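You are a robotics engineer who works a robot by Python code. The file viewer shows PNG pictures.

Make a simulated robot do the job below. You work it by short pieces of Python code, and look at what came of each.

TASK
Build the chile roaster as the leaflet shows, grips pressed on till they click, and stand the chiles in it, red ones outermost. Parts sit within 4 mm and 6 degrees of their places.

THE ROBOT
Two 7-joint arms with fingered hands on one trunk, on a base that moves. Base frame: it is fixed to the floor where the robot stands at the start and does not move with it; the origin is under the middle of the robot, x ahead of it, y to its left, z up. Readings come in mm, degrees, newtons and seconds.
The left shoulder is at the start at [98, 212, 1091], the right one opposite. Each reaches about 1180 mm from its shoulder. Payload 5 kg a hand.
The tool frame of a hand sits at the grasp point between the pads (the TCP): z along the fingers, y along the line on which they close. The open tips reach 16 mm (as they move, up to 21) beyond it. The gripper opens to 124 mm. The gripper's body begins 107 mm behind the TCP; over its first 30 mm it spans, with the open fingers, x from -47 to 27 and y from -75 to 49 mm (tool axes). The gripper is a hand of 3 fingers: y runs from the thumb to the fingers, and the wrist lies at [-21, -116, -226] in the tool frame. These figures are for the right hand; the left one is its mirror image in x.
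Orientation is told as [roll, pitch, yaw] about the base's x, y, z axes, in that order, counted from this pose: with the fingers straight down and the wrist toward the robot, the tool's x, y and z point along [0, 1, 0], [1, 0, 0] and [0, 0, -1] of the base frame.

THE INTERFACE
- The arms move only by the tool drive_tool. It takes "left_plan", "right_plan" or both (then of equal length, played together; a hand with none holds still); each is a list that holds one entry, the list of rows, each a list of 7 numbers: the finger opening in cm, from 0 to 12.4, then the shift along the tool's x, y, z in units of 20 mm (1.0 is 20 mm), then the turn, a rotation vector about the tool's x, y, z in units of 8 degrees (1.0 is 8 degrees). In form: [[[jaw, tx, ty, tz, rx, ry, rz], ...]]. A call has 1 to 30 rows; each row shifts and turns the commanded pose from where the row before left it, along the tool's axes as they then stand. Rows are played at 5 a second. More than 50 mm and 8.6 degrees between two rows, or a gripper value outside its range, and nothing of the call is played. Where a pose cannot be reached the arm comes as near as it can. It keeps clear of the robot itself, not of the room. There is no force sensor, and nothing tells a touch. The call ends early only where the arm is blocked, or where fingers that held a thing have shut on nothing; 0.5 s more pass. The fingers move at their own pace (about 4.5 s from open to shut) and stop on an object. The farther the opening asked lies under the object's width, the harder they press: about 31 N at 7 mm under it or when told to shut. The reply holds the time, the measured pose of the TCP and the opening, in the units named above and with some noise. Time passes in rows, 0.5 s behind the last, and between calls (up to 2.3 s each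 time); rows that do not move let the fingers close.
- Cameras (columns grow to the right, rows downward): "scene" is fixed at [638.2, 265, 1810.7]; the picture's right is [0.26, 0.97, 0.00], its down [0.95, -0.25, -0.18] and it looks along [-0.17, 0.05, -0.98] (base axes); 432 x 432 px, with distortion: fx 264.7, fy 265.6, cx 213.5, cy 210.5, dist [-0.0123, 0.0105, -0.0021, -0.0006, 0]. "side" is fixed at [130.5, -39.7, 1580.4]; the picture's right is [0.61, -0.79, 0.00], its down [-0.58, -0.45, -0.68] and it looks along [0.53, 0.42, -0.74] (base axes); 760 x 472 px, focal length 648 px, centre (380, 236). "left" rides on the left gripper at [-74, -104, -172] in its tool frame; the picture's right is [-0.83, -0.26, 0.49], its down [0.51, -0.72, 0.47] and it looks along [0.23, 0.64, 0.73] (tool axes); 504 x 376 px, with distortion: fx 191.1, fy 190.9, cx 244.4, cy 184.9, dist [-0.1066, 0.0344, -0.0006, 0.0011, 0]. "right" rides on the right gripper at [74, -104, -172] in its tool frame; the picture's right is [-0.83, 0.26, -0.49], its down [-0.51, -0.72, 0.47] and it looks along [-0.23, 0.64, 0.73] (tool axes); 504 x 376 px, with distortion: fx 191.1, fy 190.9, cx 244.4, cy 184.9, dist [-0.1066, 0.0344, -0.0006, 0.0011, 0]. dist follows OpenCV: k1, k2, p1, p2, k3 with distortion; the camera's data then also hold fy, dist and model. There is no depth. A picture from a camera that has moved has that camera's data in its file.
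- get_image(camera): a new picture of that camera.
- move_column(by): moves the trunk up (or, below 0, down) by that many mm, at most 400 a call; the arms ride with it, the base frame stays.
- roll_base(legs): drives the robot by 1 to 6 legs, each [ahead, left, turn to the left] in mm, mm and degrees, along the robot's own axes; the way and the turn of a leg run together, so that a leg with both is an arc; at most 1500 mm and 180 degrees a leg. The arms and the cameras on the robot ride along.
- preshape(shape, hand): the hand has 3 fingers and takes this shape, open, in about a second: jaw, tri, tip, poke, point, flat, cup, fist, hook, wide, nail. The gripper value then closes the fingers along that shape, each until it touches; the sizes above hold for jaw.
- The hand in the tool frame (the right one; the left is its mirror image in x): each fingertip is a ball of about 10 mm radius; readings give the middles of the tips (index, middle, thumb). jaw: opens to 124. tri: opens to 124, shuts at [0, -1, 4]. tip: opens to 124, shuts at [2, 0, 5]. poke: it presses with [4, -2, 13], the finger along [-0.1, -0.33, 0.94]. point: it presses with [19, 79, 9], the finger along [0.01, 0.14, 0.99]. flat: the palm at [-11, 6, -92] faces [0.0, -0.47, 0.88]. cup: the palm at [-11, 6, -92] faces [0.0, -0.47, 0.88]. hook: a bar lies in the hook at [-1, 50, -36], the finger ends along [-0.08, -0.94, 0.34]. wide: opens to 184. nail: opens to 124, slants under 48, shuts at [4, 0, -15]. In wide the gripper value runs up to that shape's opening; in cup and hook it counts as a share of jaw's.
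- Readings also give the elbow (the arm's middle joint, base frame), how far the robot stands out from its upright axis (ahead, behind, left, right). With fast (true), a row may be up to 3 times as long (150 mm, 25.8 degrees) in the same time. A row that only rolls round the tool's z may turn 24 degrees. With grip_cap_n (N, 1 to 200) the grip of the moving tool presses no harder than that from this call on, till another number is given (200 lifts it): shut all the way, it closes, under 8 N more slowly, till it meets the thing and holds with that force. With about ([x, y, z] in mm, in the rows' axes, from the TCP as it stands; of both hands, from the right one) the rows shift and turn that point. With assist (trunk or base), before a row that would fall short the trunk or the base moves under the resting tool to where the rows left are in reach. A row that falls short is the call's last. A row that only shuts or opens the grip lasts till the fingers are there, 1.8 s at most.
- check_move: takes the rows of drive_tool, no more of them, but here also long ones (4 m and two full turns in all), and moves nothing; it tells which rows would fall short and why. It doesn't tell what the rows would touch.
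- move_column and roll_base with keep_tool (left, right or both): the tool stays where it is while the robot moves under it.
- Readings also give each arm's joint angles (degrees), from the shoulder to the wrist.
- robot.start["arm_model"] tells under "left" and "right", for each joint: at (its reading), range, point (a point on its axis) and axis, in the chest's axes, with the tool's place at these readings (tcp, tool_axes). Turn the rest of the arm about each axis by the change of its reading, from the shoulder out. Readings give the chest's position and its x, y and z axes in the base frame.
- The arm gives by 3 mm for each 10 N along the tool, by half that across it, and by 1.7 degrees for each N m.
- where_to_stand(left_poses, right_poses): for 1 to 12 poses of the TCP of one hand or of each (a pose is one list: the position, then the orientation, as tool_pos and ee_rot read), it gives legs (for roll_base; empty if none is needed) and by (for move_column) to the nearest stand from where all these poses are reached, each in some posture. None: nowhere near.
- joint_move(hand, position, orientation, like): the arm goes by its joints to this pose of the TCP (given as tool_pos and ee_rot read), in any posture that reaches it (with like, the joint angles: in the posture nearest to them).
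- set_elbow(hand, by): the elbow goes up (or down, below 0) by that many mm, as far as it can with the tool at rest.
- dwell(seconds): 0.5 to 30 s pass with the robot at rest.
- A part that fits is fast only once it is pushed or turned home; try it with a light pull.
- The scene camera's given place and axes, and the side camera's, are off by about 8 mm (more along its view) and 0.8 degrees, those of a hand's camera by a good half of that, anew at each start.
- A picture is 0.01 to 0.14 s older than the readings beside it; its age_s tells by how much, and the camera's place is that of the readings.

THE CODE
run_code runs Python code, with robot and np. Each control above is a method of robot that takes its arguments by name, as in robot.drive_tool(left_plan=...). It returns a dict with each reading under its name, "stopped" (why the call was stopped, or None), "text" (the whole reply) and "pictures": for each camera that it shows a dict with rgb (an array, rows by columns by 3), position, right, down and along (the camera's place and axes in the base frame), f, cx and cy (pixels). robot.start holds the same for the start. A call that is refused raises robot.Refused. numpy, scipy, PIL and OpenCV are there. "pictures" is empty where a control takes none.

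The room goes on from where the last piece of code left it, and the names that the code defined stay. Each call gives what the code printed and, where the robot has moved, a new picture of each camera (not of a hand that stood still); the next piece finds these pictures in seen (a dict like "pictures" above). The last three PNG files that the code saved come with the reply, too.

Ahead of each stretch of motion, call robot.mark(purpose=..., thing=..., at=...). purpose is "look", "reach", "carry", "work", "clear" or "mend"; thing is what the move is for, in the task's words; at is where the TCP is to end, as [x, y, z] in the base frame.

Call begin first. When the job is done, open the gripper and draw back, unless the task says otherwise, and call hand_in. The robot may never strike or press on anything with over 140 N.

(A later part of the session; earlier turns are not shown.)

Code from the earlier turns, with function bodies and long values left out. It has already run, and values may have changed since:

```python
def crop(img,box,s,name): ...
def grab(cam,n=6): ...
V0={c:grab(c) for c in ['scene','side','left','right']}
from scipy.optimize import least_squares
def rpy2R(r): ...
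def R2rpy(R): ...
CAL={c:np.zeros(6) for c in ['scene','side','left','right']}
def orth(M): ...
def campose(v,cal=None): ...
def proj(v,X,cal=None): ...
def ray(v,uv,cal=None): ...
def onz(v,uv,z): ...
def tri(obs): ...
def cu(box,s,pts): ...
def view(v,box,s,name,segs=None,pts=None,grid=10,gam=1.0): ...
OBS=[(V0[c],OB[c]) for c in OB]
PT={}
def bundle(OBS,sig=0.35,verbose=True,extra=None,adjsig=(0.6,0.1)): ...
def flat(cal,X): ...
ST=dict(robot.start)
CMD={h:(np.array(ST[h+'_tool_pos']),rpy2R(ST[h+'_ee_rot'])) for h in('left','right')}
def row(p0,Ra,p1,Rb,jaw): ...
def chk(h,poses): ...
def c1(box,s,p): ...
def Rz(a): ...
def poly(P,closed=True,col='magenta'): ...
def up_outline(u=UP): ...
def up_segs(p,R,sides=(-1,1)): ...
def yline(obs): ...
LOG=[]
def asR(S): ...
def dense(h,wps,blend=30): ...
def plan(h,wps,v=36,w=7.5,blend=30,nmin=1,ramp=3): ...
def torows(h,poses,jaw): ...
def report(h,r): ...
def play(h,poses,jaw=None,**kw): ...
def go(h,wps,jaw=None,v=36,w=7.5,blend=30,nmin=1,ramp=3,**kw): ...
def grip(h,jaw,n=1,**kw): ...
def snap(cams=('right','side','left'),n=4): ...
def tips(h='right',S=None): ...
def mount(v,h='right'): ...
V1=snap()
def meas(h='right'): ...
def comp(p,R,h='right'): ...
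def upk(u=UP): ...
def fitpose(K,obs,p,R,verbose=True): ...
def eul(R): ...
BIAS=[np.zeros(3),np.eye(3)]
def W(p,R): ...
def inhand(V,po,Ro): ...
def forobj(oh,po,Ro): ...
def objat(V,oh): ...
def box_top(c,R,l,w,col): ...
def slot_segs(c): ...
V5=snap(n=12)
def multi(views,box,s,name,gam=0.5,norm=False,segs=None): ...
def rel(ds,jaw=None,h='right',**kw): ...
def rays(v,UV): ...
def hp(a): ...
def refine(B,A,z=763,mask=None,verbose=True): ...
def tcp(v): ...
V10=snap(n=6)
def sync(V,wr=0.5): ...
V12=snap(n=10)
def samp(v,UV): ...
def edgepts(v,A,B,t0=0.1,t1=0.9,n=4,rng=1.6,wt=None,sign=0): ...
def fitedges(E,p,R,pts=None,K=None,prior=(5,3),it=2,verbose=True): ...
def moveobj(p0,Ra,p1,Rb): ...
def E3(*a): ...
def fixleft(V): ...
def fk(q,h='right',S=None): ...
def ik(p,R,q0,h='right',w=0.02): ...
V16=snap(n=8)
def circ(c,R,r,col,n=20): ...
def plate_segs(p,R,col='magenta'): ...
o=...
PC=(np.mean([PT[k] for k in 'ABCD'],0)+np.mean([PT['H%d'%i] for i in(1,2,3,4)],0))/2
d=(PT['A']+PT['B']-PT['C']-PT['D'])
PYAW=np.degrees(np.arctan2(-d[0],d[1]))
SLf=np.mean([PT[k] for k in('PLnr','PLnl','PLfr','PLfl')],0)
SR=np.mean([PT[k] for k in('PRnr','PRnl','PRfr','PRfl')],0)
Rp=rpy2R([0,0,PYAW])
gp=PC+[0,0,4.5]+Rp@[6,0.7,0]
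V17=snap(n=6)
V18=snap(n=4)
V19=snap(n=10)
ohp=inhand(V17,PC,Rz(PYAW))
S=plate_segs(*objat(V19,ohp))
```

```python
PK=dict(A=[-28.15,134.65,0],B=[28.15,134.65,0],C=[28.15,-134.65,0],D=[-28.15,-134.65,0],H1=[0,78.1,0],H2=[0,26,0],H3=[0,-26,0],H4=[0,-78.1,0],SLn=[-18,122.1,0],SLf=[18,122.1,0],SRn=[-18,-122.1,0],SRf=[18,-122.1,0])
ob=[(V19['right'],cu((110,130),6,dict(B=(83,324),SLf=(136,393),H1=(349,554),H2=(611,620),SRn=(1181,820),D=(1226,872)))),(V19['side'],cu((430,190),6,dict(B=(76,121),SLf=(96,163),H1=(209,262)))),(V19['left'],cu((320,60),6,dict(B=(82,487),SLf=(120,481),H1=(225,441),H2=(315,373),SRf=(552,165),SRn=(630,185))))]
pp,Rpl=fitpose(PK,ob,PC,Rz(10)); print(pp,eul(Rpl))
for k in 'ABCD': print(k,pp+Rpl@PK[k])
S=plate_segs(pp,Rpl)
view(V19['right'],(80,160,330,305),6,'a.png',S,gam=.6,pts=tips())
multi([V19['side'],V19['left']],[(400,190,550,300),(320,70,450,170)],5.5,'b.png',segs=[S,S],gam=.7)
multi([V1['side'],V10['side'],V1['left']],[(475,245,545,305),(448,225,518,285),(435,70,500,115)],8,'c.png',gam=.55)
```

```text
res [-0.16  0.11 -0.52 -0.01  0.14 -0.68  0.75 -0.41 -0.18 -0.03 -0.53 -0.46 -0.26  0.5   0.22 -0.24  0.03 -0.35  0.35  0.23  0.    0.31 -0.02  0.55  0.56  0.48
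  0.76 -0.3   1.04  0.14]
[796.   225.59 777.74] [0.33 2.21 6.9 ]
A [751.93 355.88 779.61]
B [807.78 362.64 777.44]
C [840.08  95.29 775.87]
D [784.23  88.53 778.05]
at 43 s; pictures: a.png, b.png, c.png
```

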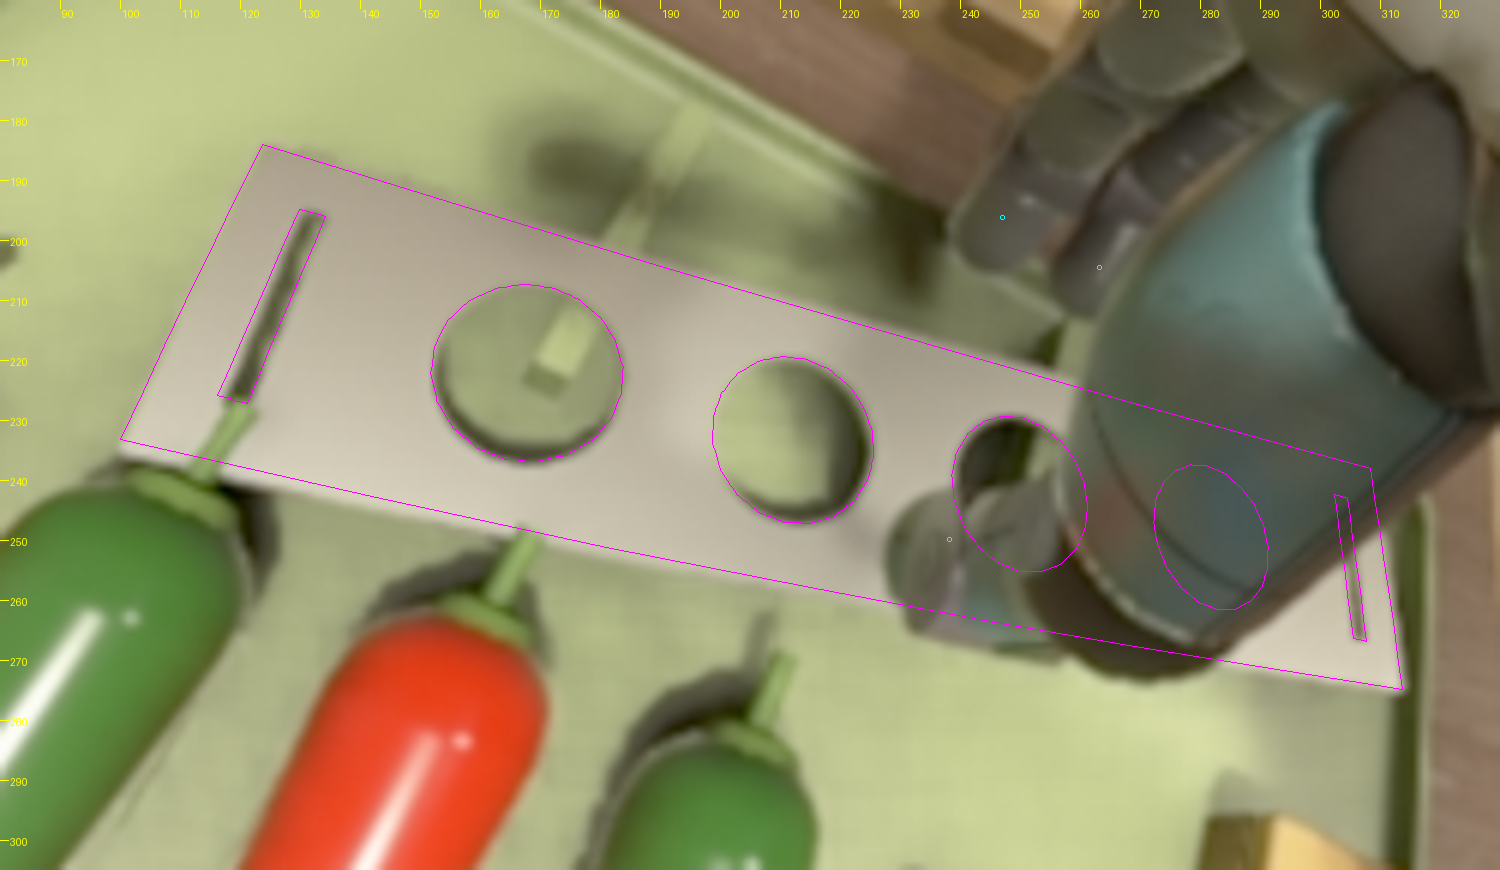

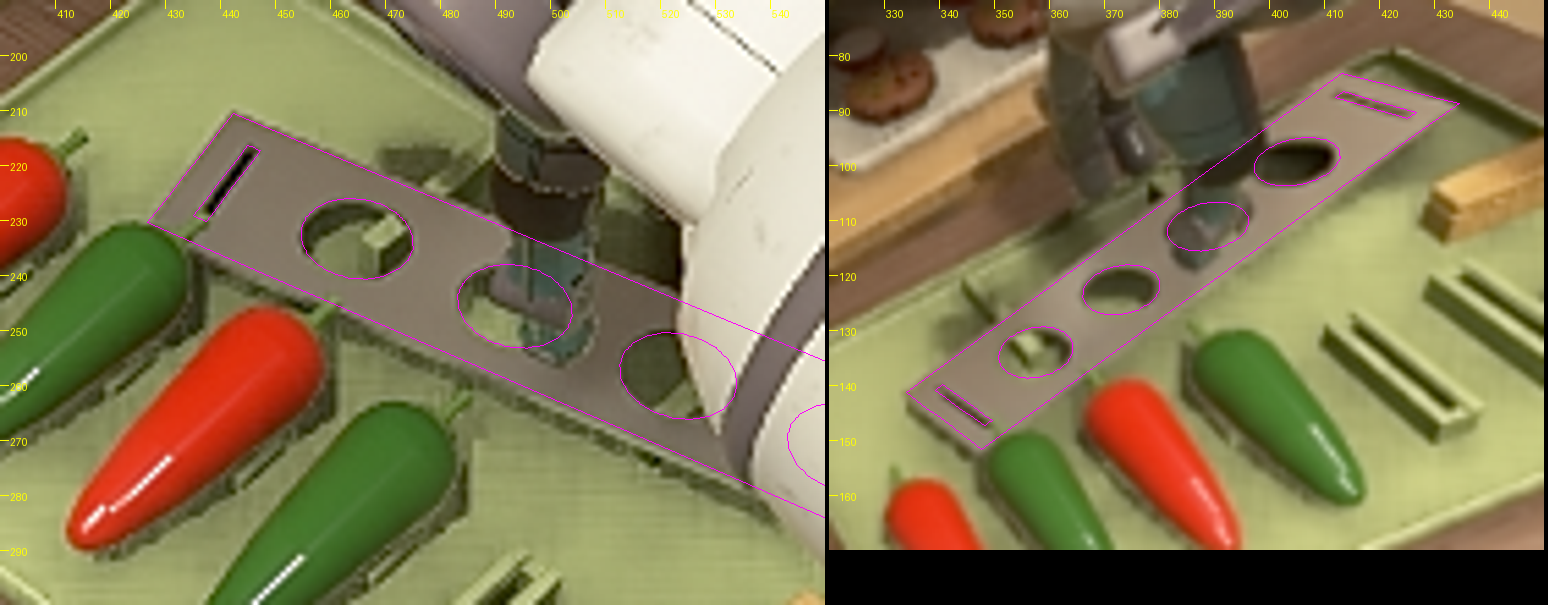

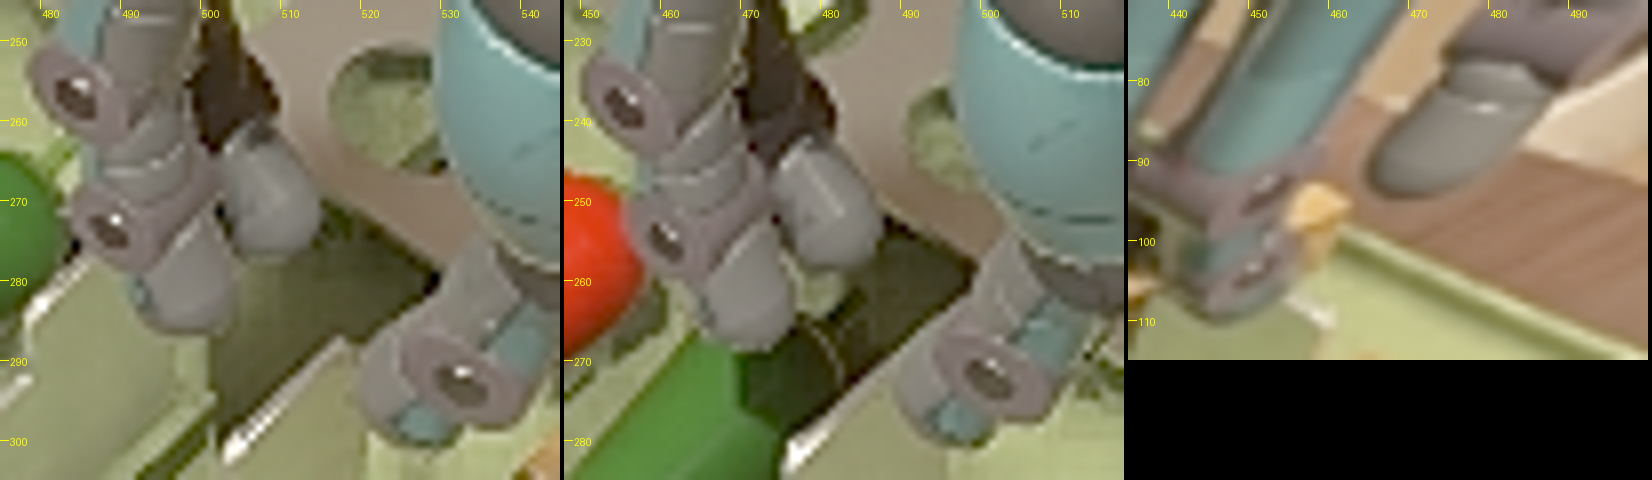

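```python
def sph(obs,c0):
    rs=[ray(v,u) for v,us in obs for u in us]
    f=lambda x:[np.linalg.norm(np.cross(x[:3]-p,d))-x[3] for p,d in rs]
    s=least_squares(f,np.r_[c0,9]); return s.x,s.fun
def L(box,s,pts): return [c1(box,s,p) for p in pts]
fixleft(V1)
p1,R1=tcp(V1['right']); t1=tips(S=V1['right']['ST'])
x,e=sph([(V1['side'],L((475,245),8,[(360,390),(370,420),(395,440),(425,446)])),(V1['left'],L((435,70),8,[(240,165),(250,188),(280,197),(315,190),(245,145)]))],t1[2]); print('thumb',R1.T@(x[:3]-p1),x[3],e)
x,e=sph([(V1['side'],L((475,245),8,[(135,305),(155,328),(185,335),(215,326),(232,300),(232,270)])),(V1['left'],L((435,70),8,[(49,290),(60,315),(90,323)])),(V1['right'],L((140,170),6.5,[(622,240),(635,272),(668,285),(700,272)]))],t1[0]); print('index',R1.T@(x[:3]-p1),x[3],e)
print(V1['right']['ST']['right_fingertips'])
# tilted plate at the closing
ob=[(V18['right'],cu((90,130),5.5,dict(A=(175,297),SLn=(277,274),SLf=(367,71),H1=(561,278),H2=(814,390),SRn=(1311,684),D=(1327,733)))),(V18['side'],cu((430,190),6,dict(A=(66,153),SLn=(124,141)))),(V18['left'],cu((320,60),6,dict(A=(108,502),B=(44,399),H1=(185,380),H2=(286,317),D=(660,163))))]
pt,Rt=fitpose(PK,ob,PC+[0,0,15],Rz(-6)@E3(0,-40,0)); print(pt,eul(Rt))
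p18,R18=tcp(V18['right'])
for q in([-28,0,-1.5],[28,0,-1.5]): print(R18.T@(pt+Rt@q-p18))
multi([V19['right'],V16['right']],(228,160,285,220),13,'a.png',gam=.45)
multi([V0['side'],V0['side'],V0['side']],[(150,80,185,140),(225,30,270,90),(612,295,660,355)],12,'b.png',gam=.55)
multi([V12['right'],V5['right']],[(355,0,420,40),(330,0,430,70)],9,'c.png',gam=.55)
```

```text
thumb [ -1.84 -21.99   9.65] 9.892606860642935 [-0.04  0.   -0.13 -0.01 -0.28 -0.09  0.28  0.04  0.23]
index [ 6.59 21.92 12.47] 8.94325915641696 [-0.27 -0.23 -0.29  0.16  0.14  0.25  0.24  0.06  0.1   0.26  0.31 -0.16 -0.58]
[[7.4, 21.0, 5.7], [-15.6, 20.7, 4.8], [0.3, -21.7, 2.9]]
res [-0.3  -0.69 -0.65 -0.98 -0.29  0.76 -0.12  0.14 -0.16 -0.03 -0.4  -0.22  0.01  0.04  0.65  0.78  0.14  0.83  0.75 -1.27  0.46 -0.6   0.3  -0.29  0.24 -0.18
  0.4  -0.61]
[819.7  221.06 794.1 ] [  0.38 -35.05   0.5 ]
[ -5.23 -10.53   5.5 ]
[  0.55  35.01 -26.57]
at 43 s; pictures: a.png, b.png, c.png
```

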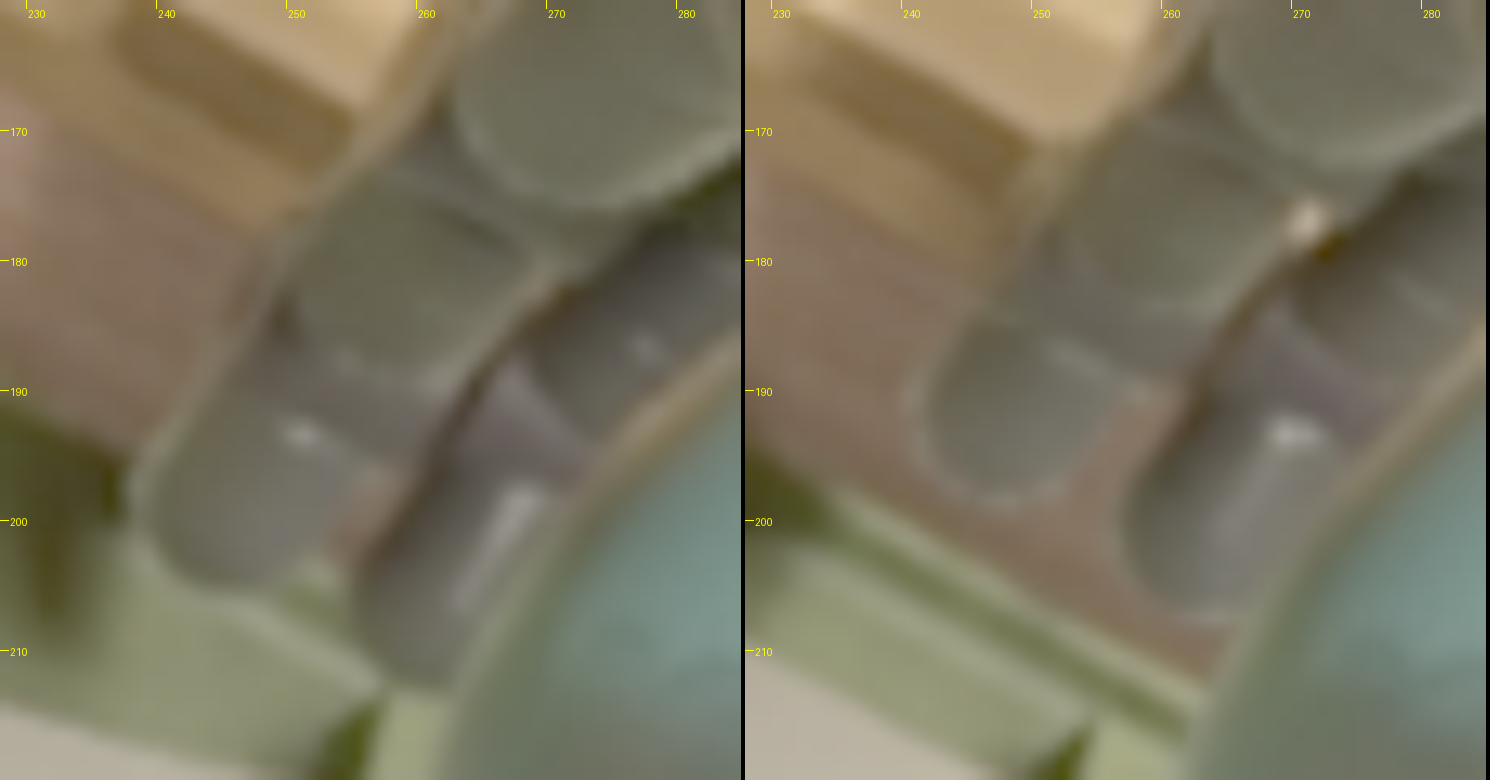

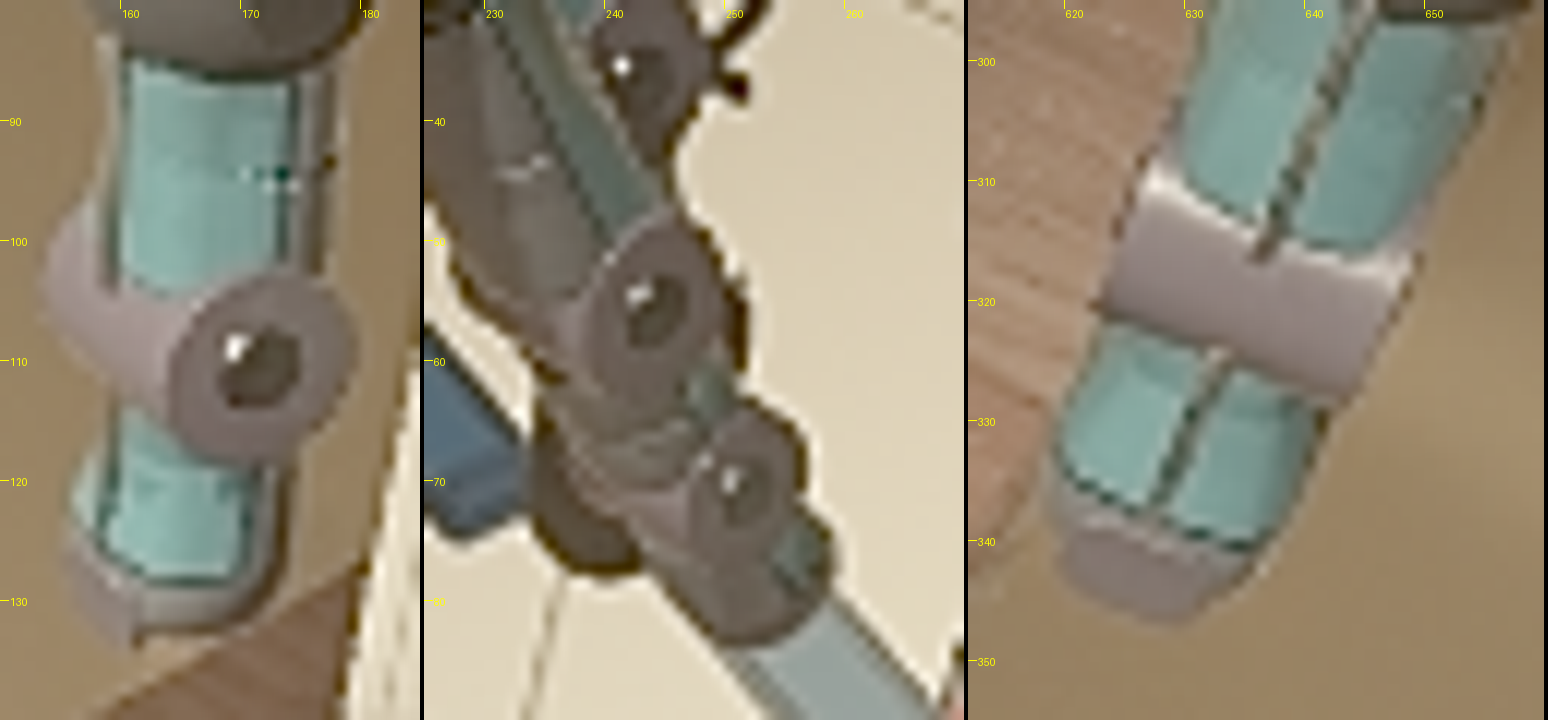

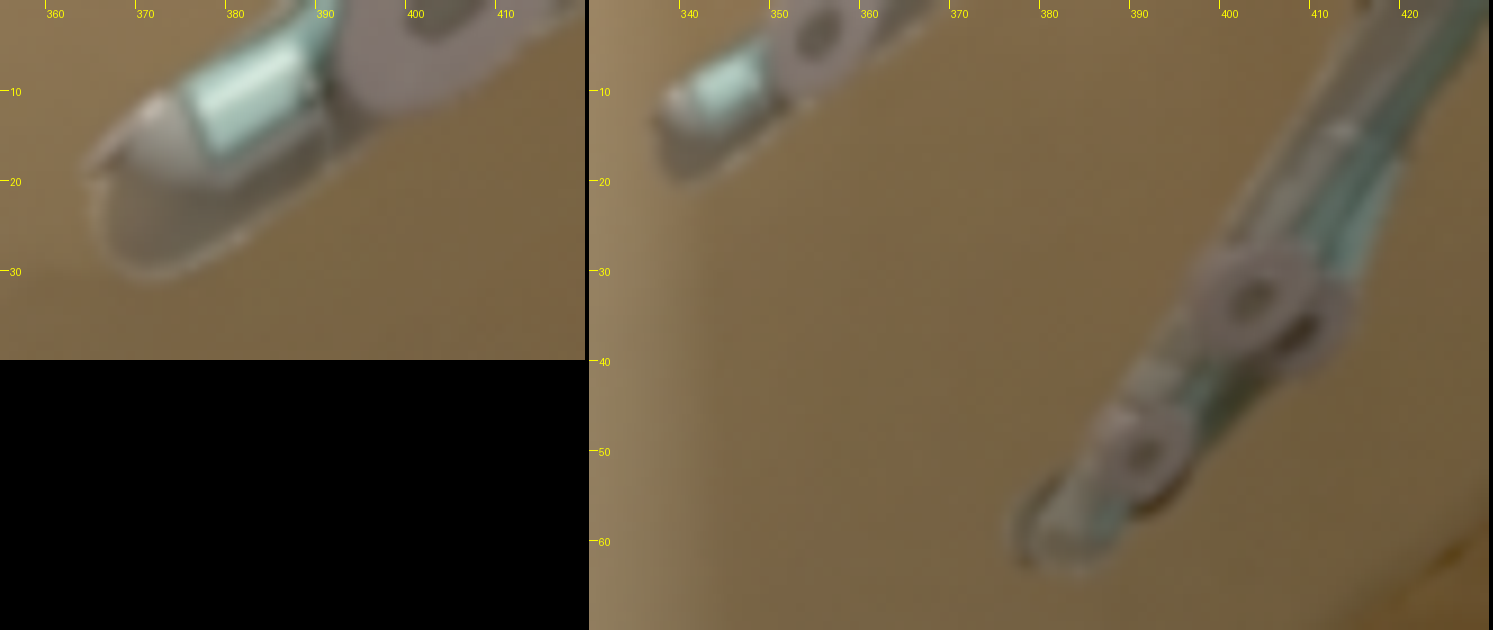

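```python
print(tcp(V17['right'])[0],tcp(V18['right'])[0],tcp(V19['right'])[0]-CMD['right'][0])
ob=[(V19['right'],cu((110,130),6,dict(B=(83,324),SLf=(136,393),H1=(349,554),H2=(611,620),SRn=(1181,820),D=(1226,872)))),(V19['side'],cu((430,190),6,dict(B=(76,121),SLf=(96,163),H1=(209,262)))),(V19['left'],cu((320,60),6,dict(B=(82,487),SLf=(120,481),H1=(225,441),H2=(315,373),SRf=(552,165),SRn=(630,185))))]
f=lambda x:np.concatenate([(proj(v,np.array([PK[k] for k in o])@Rz(x[2]).T+[x[0],x[1],776.6])-np.array(list(o.values()))).ravel() for v,o in ob])
s=least_squares(f,[796,225.6,7]); print(s.x,s.fun)
PC2=np.array([s.x[0],s.x[1],776.6]); PY2=s.x[2]
BIAS[0]=np.array([0.4,1.0,0.1]); BIAS[1]=E3(0,-0.12,0.1)
Rp=rpy2R([0,-1.3,PY2]); gp=PC2+[0,0,-1.5]-Rp@[-2.5,-0.3,10.5]; print(gp)
robot.mark(purpose='mend',thing='plate that slipped from the grip',at=gp.tolist())
go('right',[W(gp+[0,0,24],Rp),W(gp,Rp)],jaw=69,v=7,w=3,blend=6)
print(ST['right_fingertips'])
V20=snap(n=6); fixleft(V20); print(tcp(V20['right'])[0])
S=plate_segs(PC2,Rz(PY2))
view(V20['right'],(90,150,340,300),6,'a.png',S,pts=tips()-[0,0,6.7],gam=.6)
```

```text
[808.64 224.76 782.32] [808.7  224.84 782.31] [-0.85  0.24  0.78]
[796.42 225.5    6.83] [ 0.2   0.1  -0.23  0.07  0.11 -0.58  0.51 -0.43 -0.7  -0.09 -1.25 -0.5  -0.05  0.68  0.39  0.07  0.14  0.14  0.31  0.28 -0.03  0.44 -0.07  0.82  0.47  0.71
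  0.73 -0.45  0.87  0.44]
[796.18 227.99 785.6 ]
t 45.1 stopped None pos [796.2 228.8 786.8] rot [0.0, -1.4, 6.7] open 66.0 | err [0.42 1.81 1.3 ] [ 0.01 -0.22 -0.03]
[[7.4, 43.7, 4.8], [-15.9, 44.4, 5.2], [0.2, -44.7, 2.8]]
[797.94 227.73 786.05]
at 45 s; pictures: scene, right, side, a.png
```

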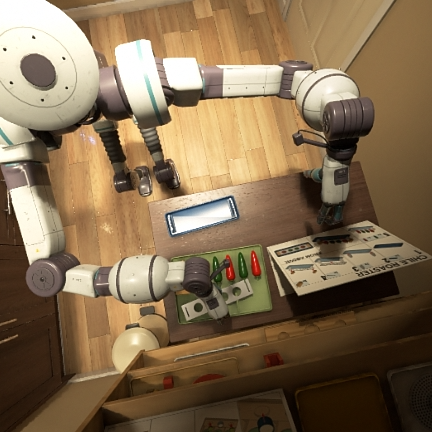

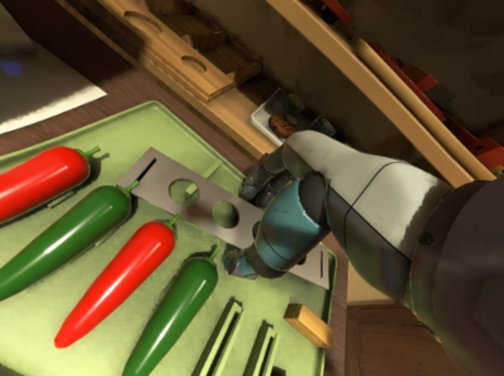

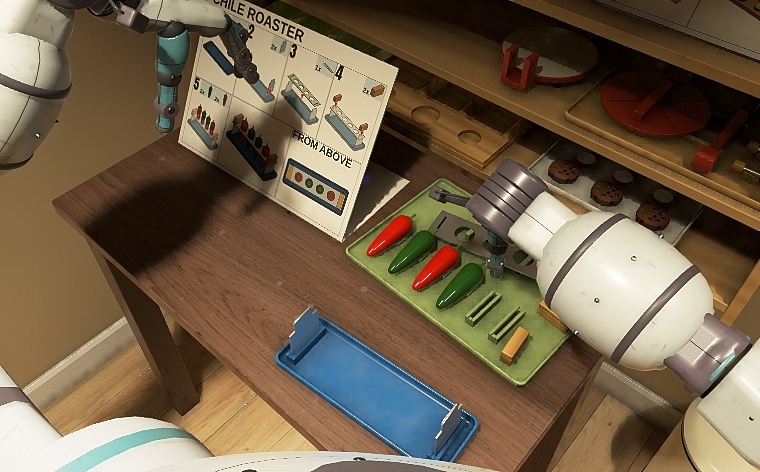

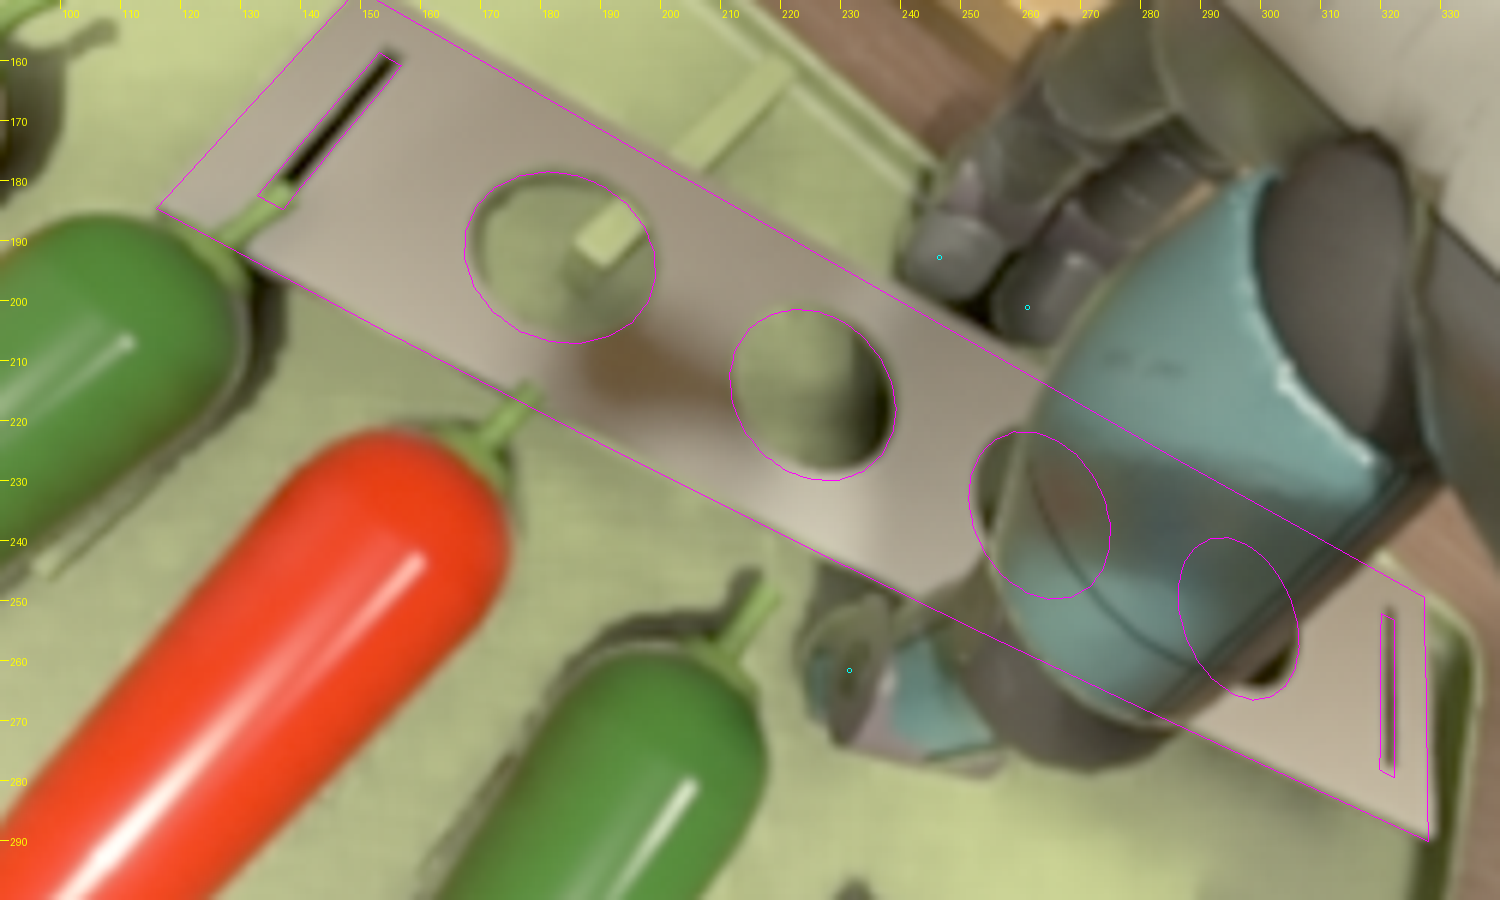

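```python
grip('right',[58,53,49,49],4,grip_cap_n=7.5)
print(ST['right_fingertips'])
V21=snap(n=6); fixleft(V21); print(tcp(V21['right'])[0])
view(V21['right'],(90,150,340,300),6,'a.png',S,pts=tips()-[0,0,6.7],gam=.6)
```

```text
t 46.6 stopped None pos [796.3 228.9 786.7] rot [0.0, -1.4, 6.7] open 54.1 | err [0.52 1.91 1.2 ] [ 0.01 -0.22 -0.03]
[[8.6, 38.1, 5.5], [-16.4, 39.2, 4.4], [-0.1, -36.0, 2.5]]
[798.12 227.87 785.99]
at 47 s; pictures: scene, right, side, a.png
```

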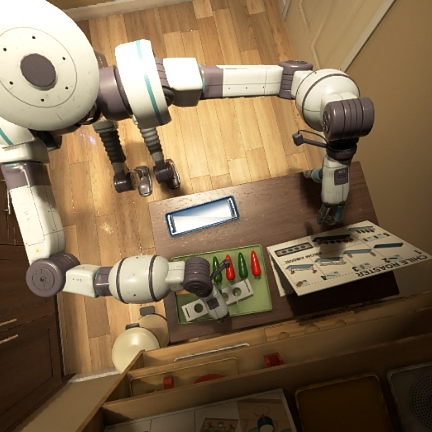

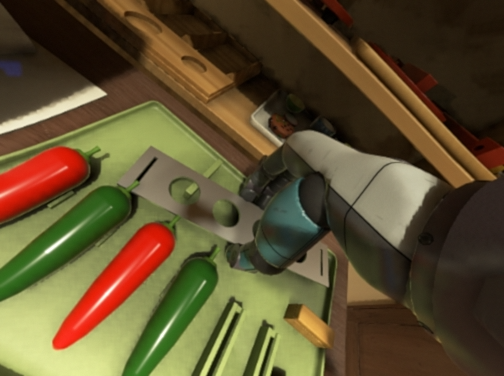

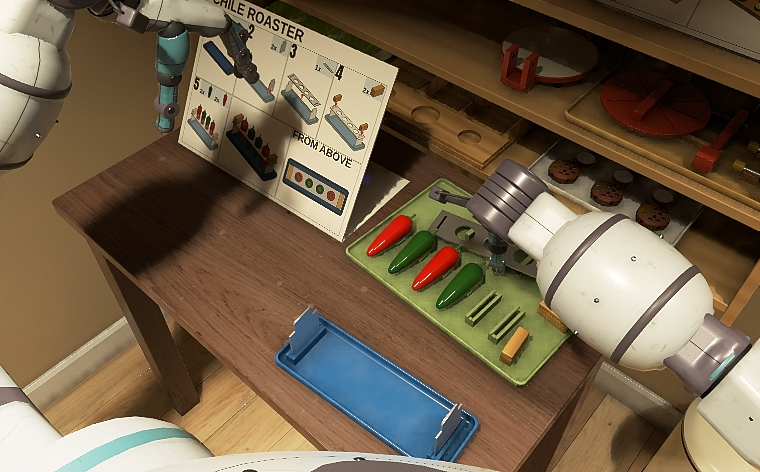

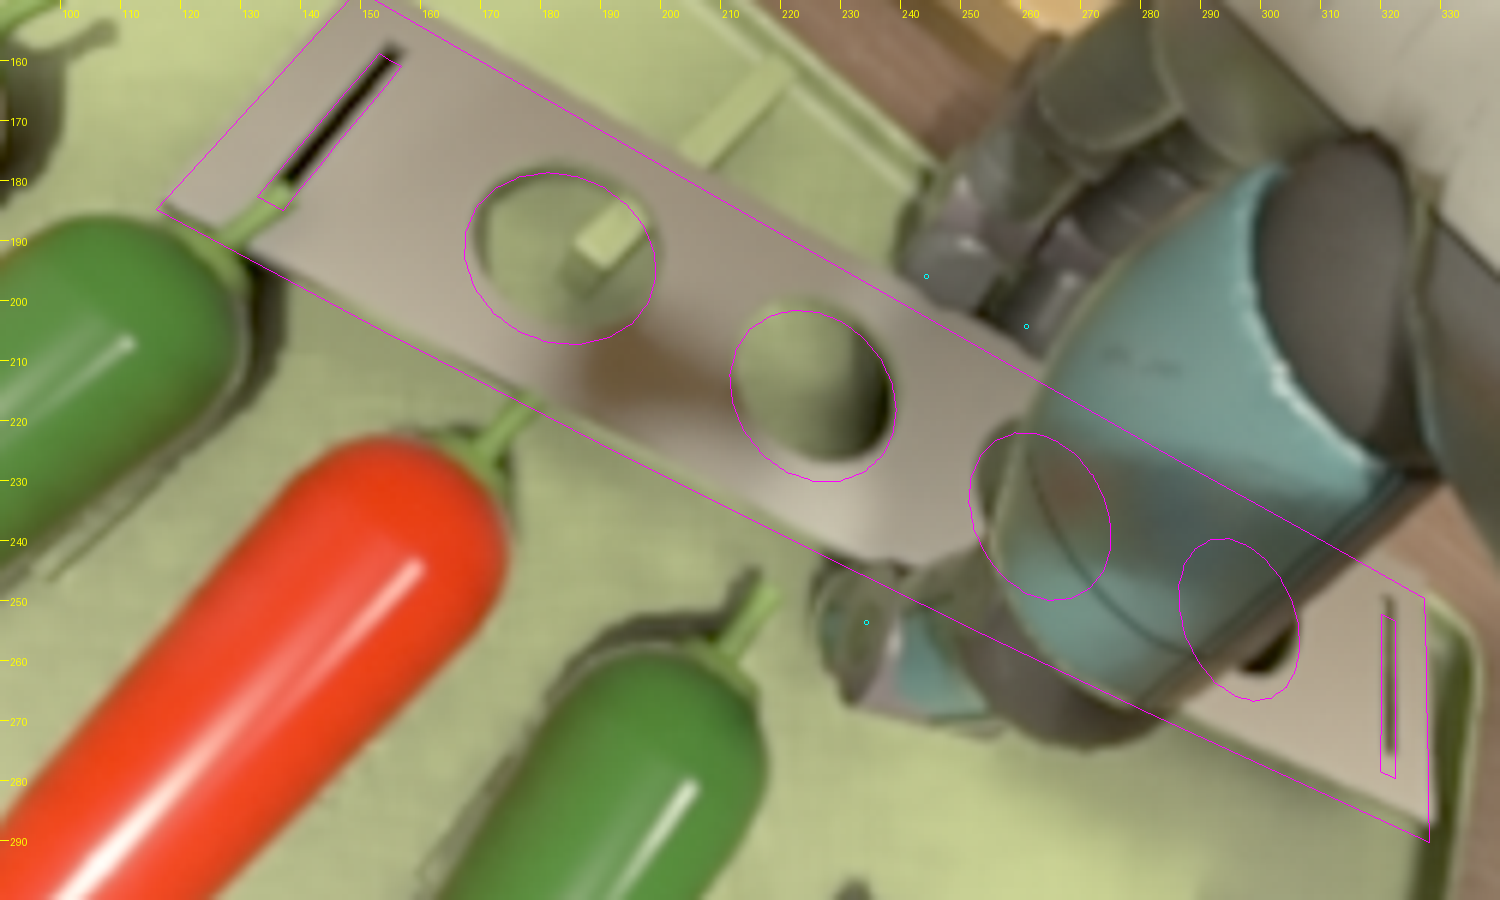

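```python
robot.mark(purpose='carry',thing='plate onto the two uprights',at=[473.,251.,833.])
c=CMD['right']; R1_=Rz(-7.5)@c[1]
go('right',[(c[0]+[6,0,0.3],R1_),(c[0]+[6,0,16],R1_)],v=4,w=1.8,blend=4,ramp=2,grip_cap_n=9)
print(ST['right_fingertips'])
V22=snap(n=10); fixleft(V22)
ohp=inhand(V21,PC2+[3,0,0],Rz(PY2+0.4))
S=plate_segs(*objat(V22,ohp))
view(V22['right'],(100,135,345,300),6,'a.png',S,pts=tips()-[0,0,6.7],gam=.6)
multi([V22['side'],V22['left']],[(420,190,550,300),(320,70,450,170)],6,'b.png',segs=[S,S],gam=.7)
```

```text
t 48.9 stopped None pos [803.  228.2 799.6] rot [0.2, -1.1, -0.8] open 53.9 | err [ 1.22  1.21 -1.9 ] [ 0.19  0.08 -0.03]
[[9.0, 37.1, 4.8], [-15.7, 37.8, 4.1], [-0.2, -37.1, 4.0]]
at 49 s; pictures: scene, right, side, a.png, b.png
```

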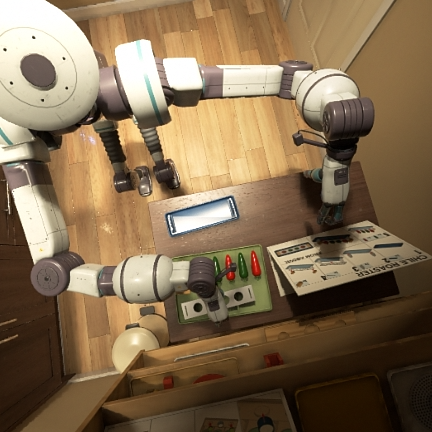

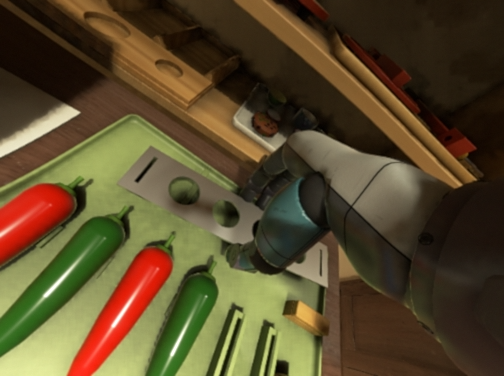

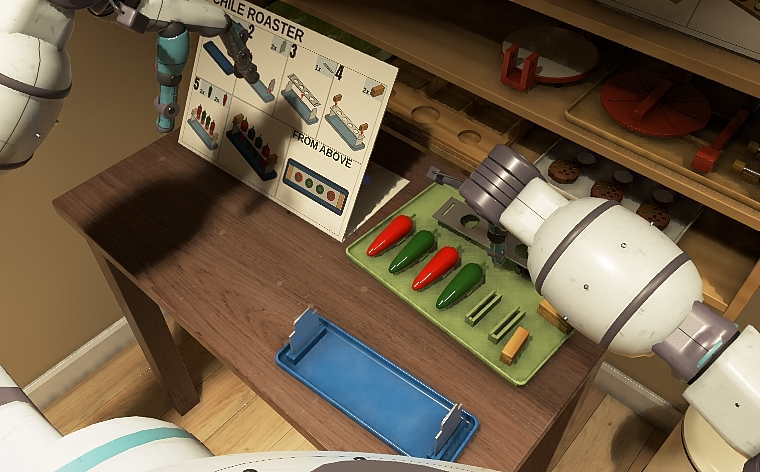

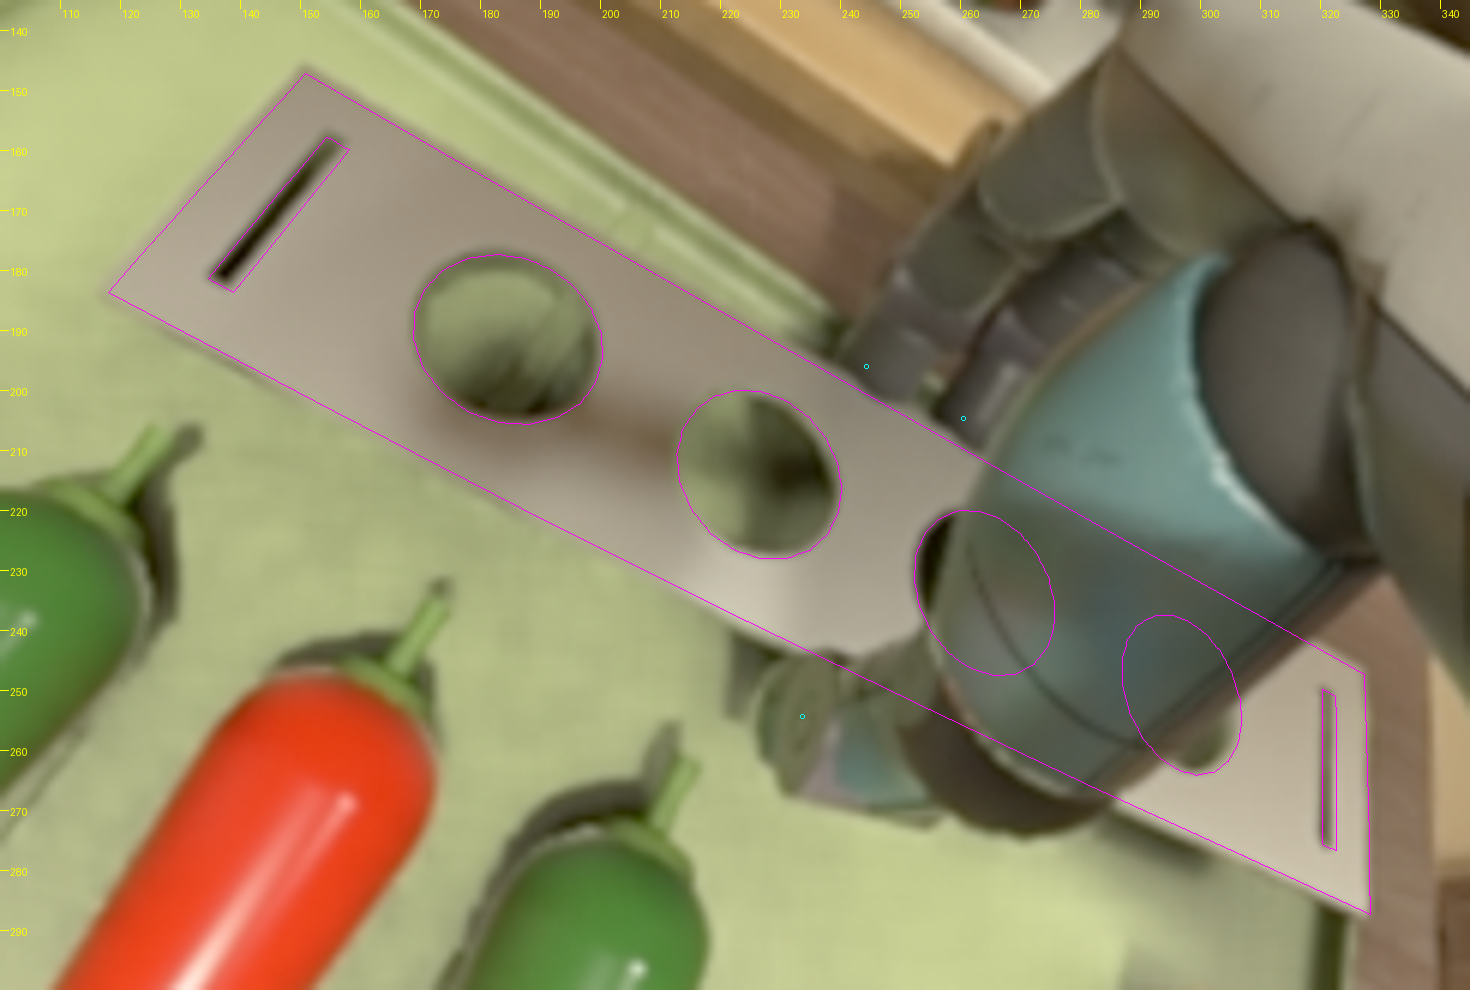

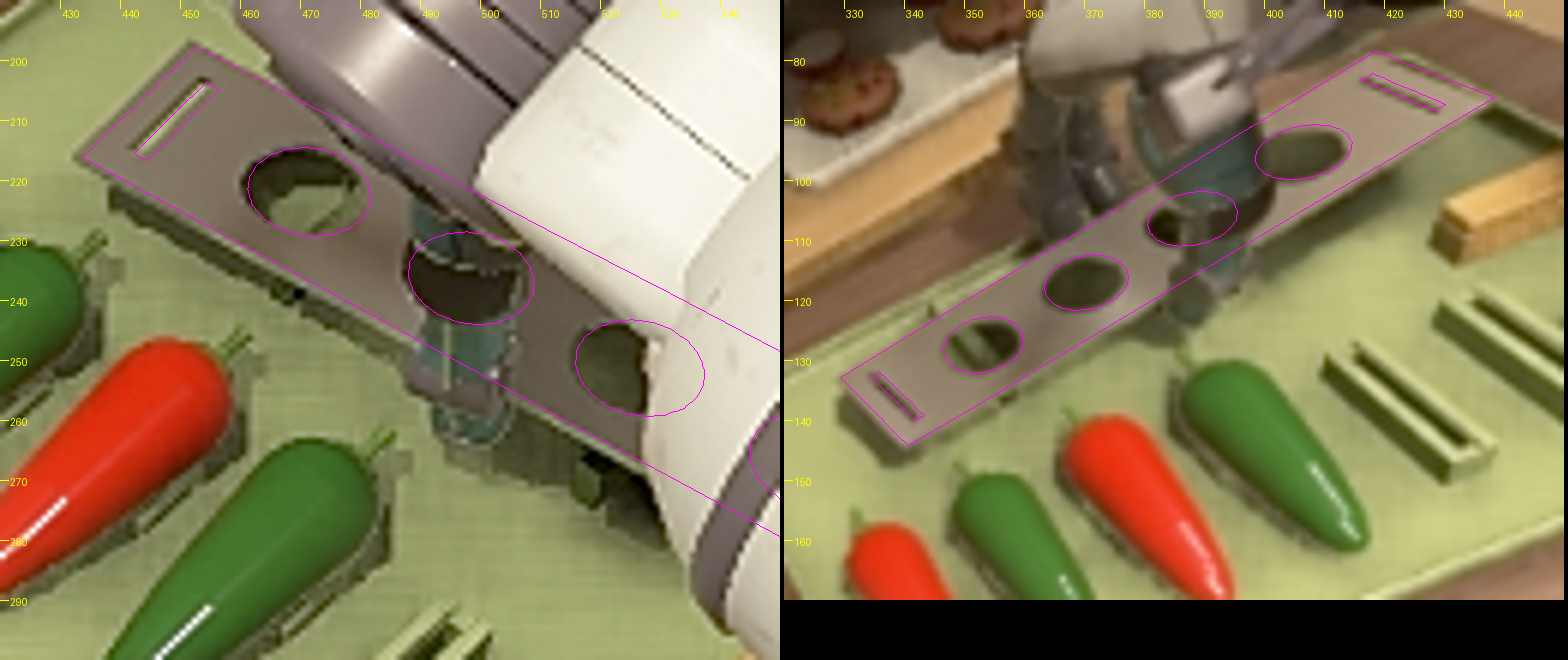

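```python
PAN=(SLf+SR)/2; d=SLf-SR; PY=np.degrees(np.arctan2(-d[0],d[1])); print(PAN,PY)
ohp=(ohp[0]+[0.5,0,0],ohp[1])
BIAS[0]=np.array([-0.3,0.5,-0.5]); BIAS[1]=E3(0.1,0,0)
t=forobj(ohp,np.r_[PAN[:2],852.],Rz(PY)); print(t[0],R2rpy(t[1]))
robot.mark(purpose='carry',thing='plate onto the two uprights',at=(t[0]-[0,0,28]).tolist())
c=CMD['right']
ps=plan('right',[(c[0]+[-8,0,48],None),W(t[0]+[70,-4,16],t[1]),W(t[0]+[0,0,14],t[1]),W(*t)],v=26,ramp=4,blend=[24,30,7])
r=robot.check_move(right_plan=[torows('right',ps,49)]); print(len(ps),r['text'])
assert 'every row is in reach' in r['text']
play('right',ps); print(ST['right_fingertips'],ST['right_joint angles'],ST['chest position'])
V23=snap(cams=('right','side','left','scene'),n=12); fixleft(V23); sync(V23)
S=plate_segs(*objat(V23,ohp))+up_segs(SLf+[0,0,46.2],Rz(PY))+up_segs(SR+[0,1,46.2],Rz(PY))
view(V23['right'],(100,135,345,310),6,'a.png',S,gam=.6)
view(V23['left'],(400,200,504,290),10,'b.png',S,gam=.7)
```

```text
[473.17 248.78 774.23] 0.8806146122004342
[472.14 250.77 861.39] [ 0.09 -1.45  0.35]
19 every row is in reach
right fingertips at the last pose, as now bent (base frame): [[510.0, 260.0, 857.0], [511.0, 235.0, 857.0], [436.0, 251.0, 856.0]]
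t 53.0 stopped None pos [473.3 250.9 861.5] rot [0.3, -1.3, 0.1] open 53.7 | err [ 0.86  0.63 -0.39] [ 0.31  0.15 -0.24]
[[9.0, 37.1, 4.8], [-15.7, 37.8, 4.1], [-0.2, -37.1, 4.0]] [133.3, -2.9, -95.6, 122.3, 61.3, -102.6, 123.4] [81.3, 0.6, 1104.3]
bias [ 1.12  0.68 -0.17] [ 0.32  0.12 -0.14]
at 53 s; pictures: scene, right, side, a.png, b.png
```

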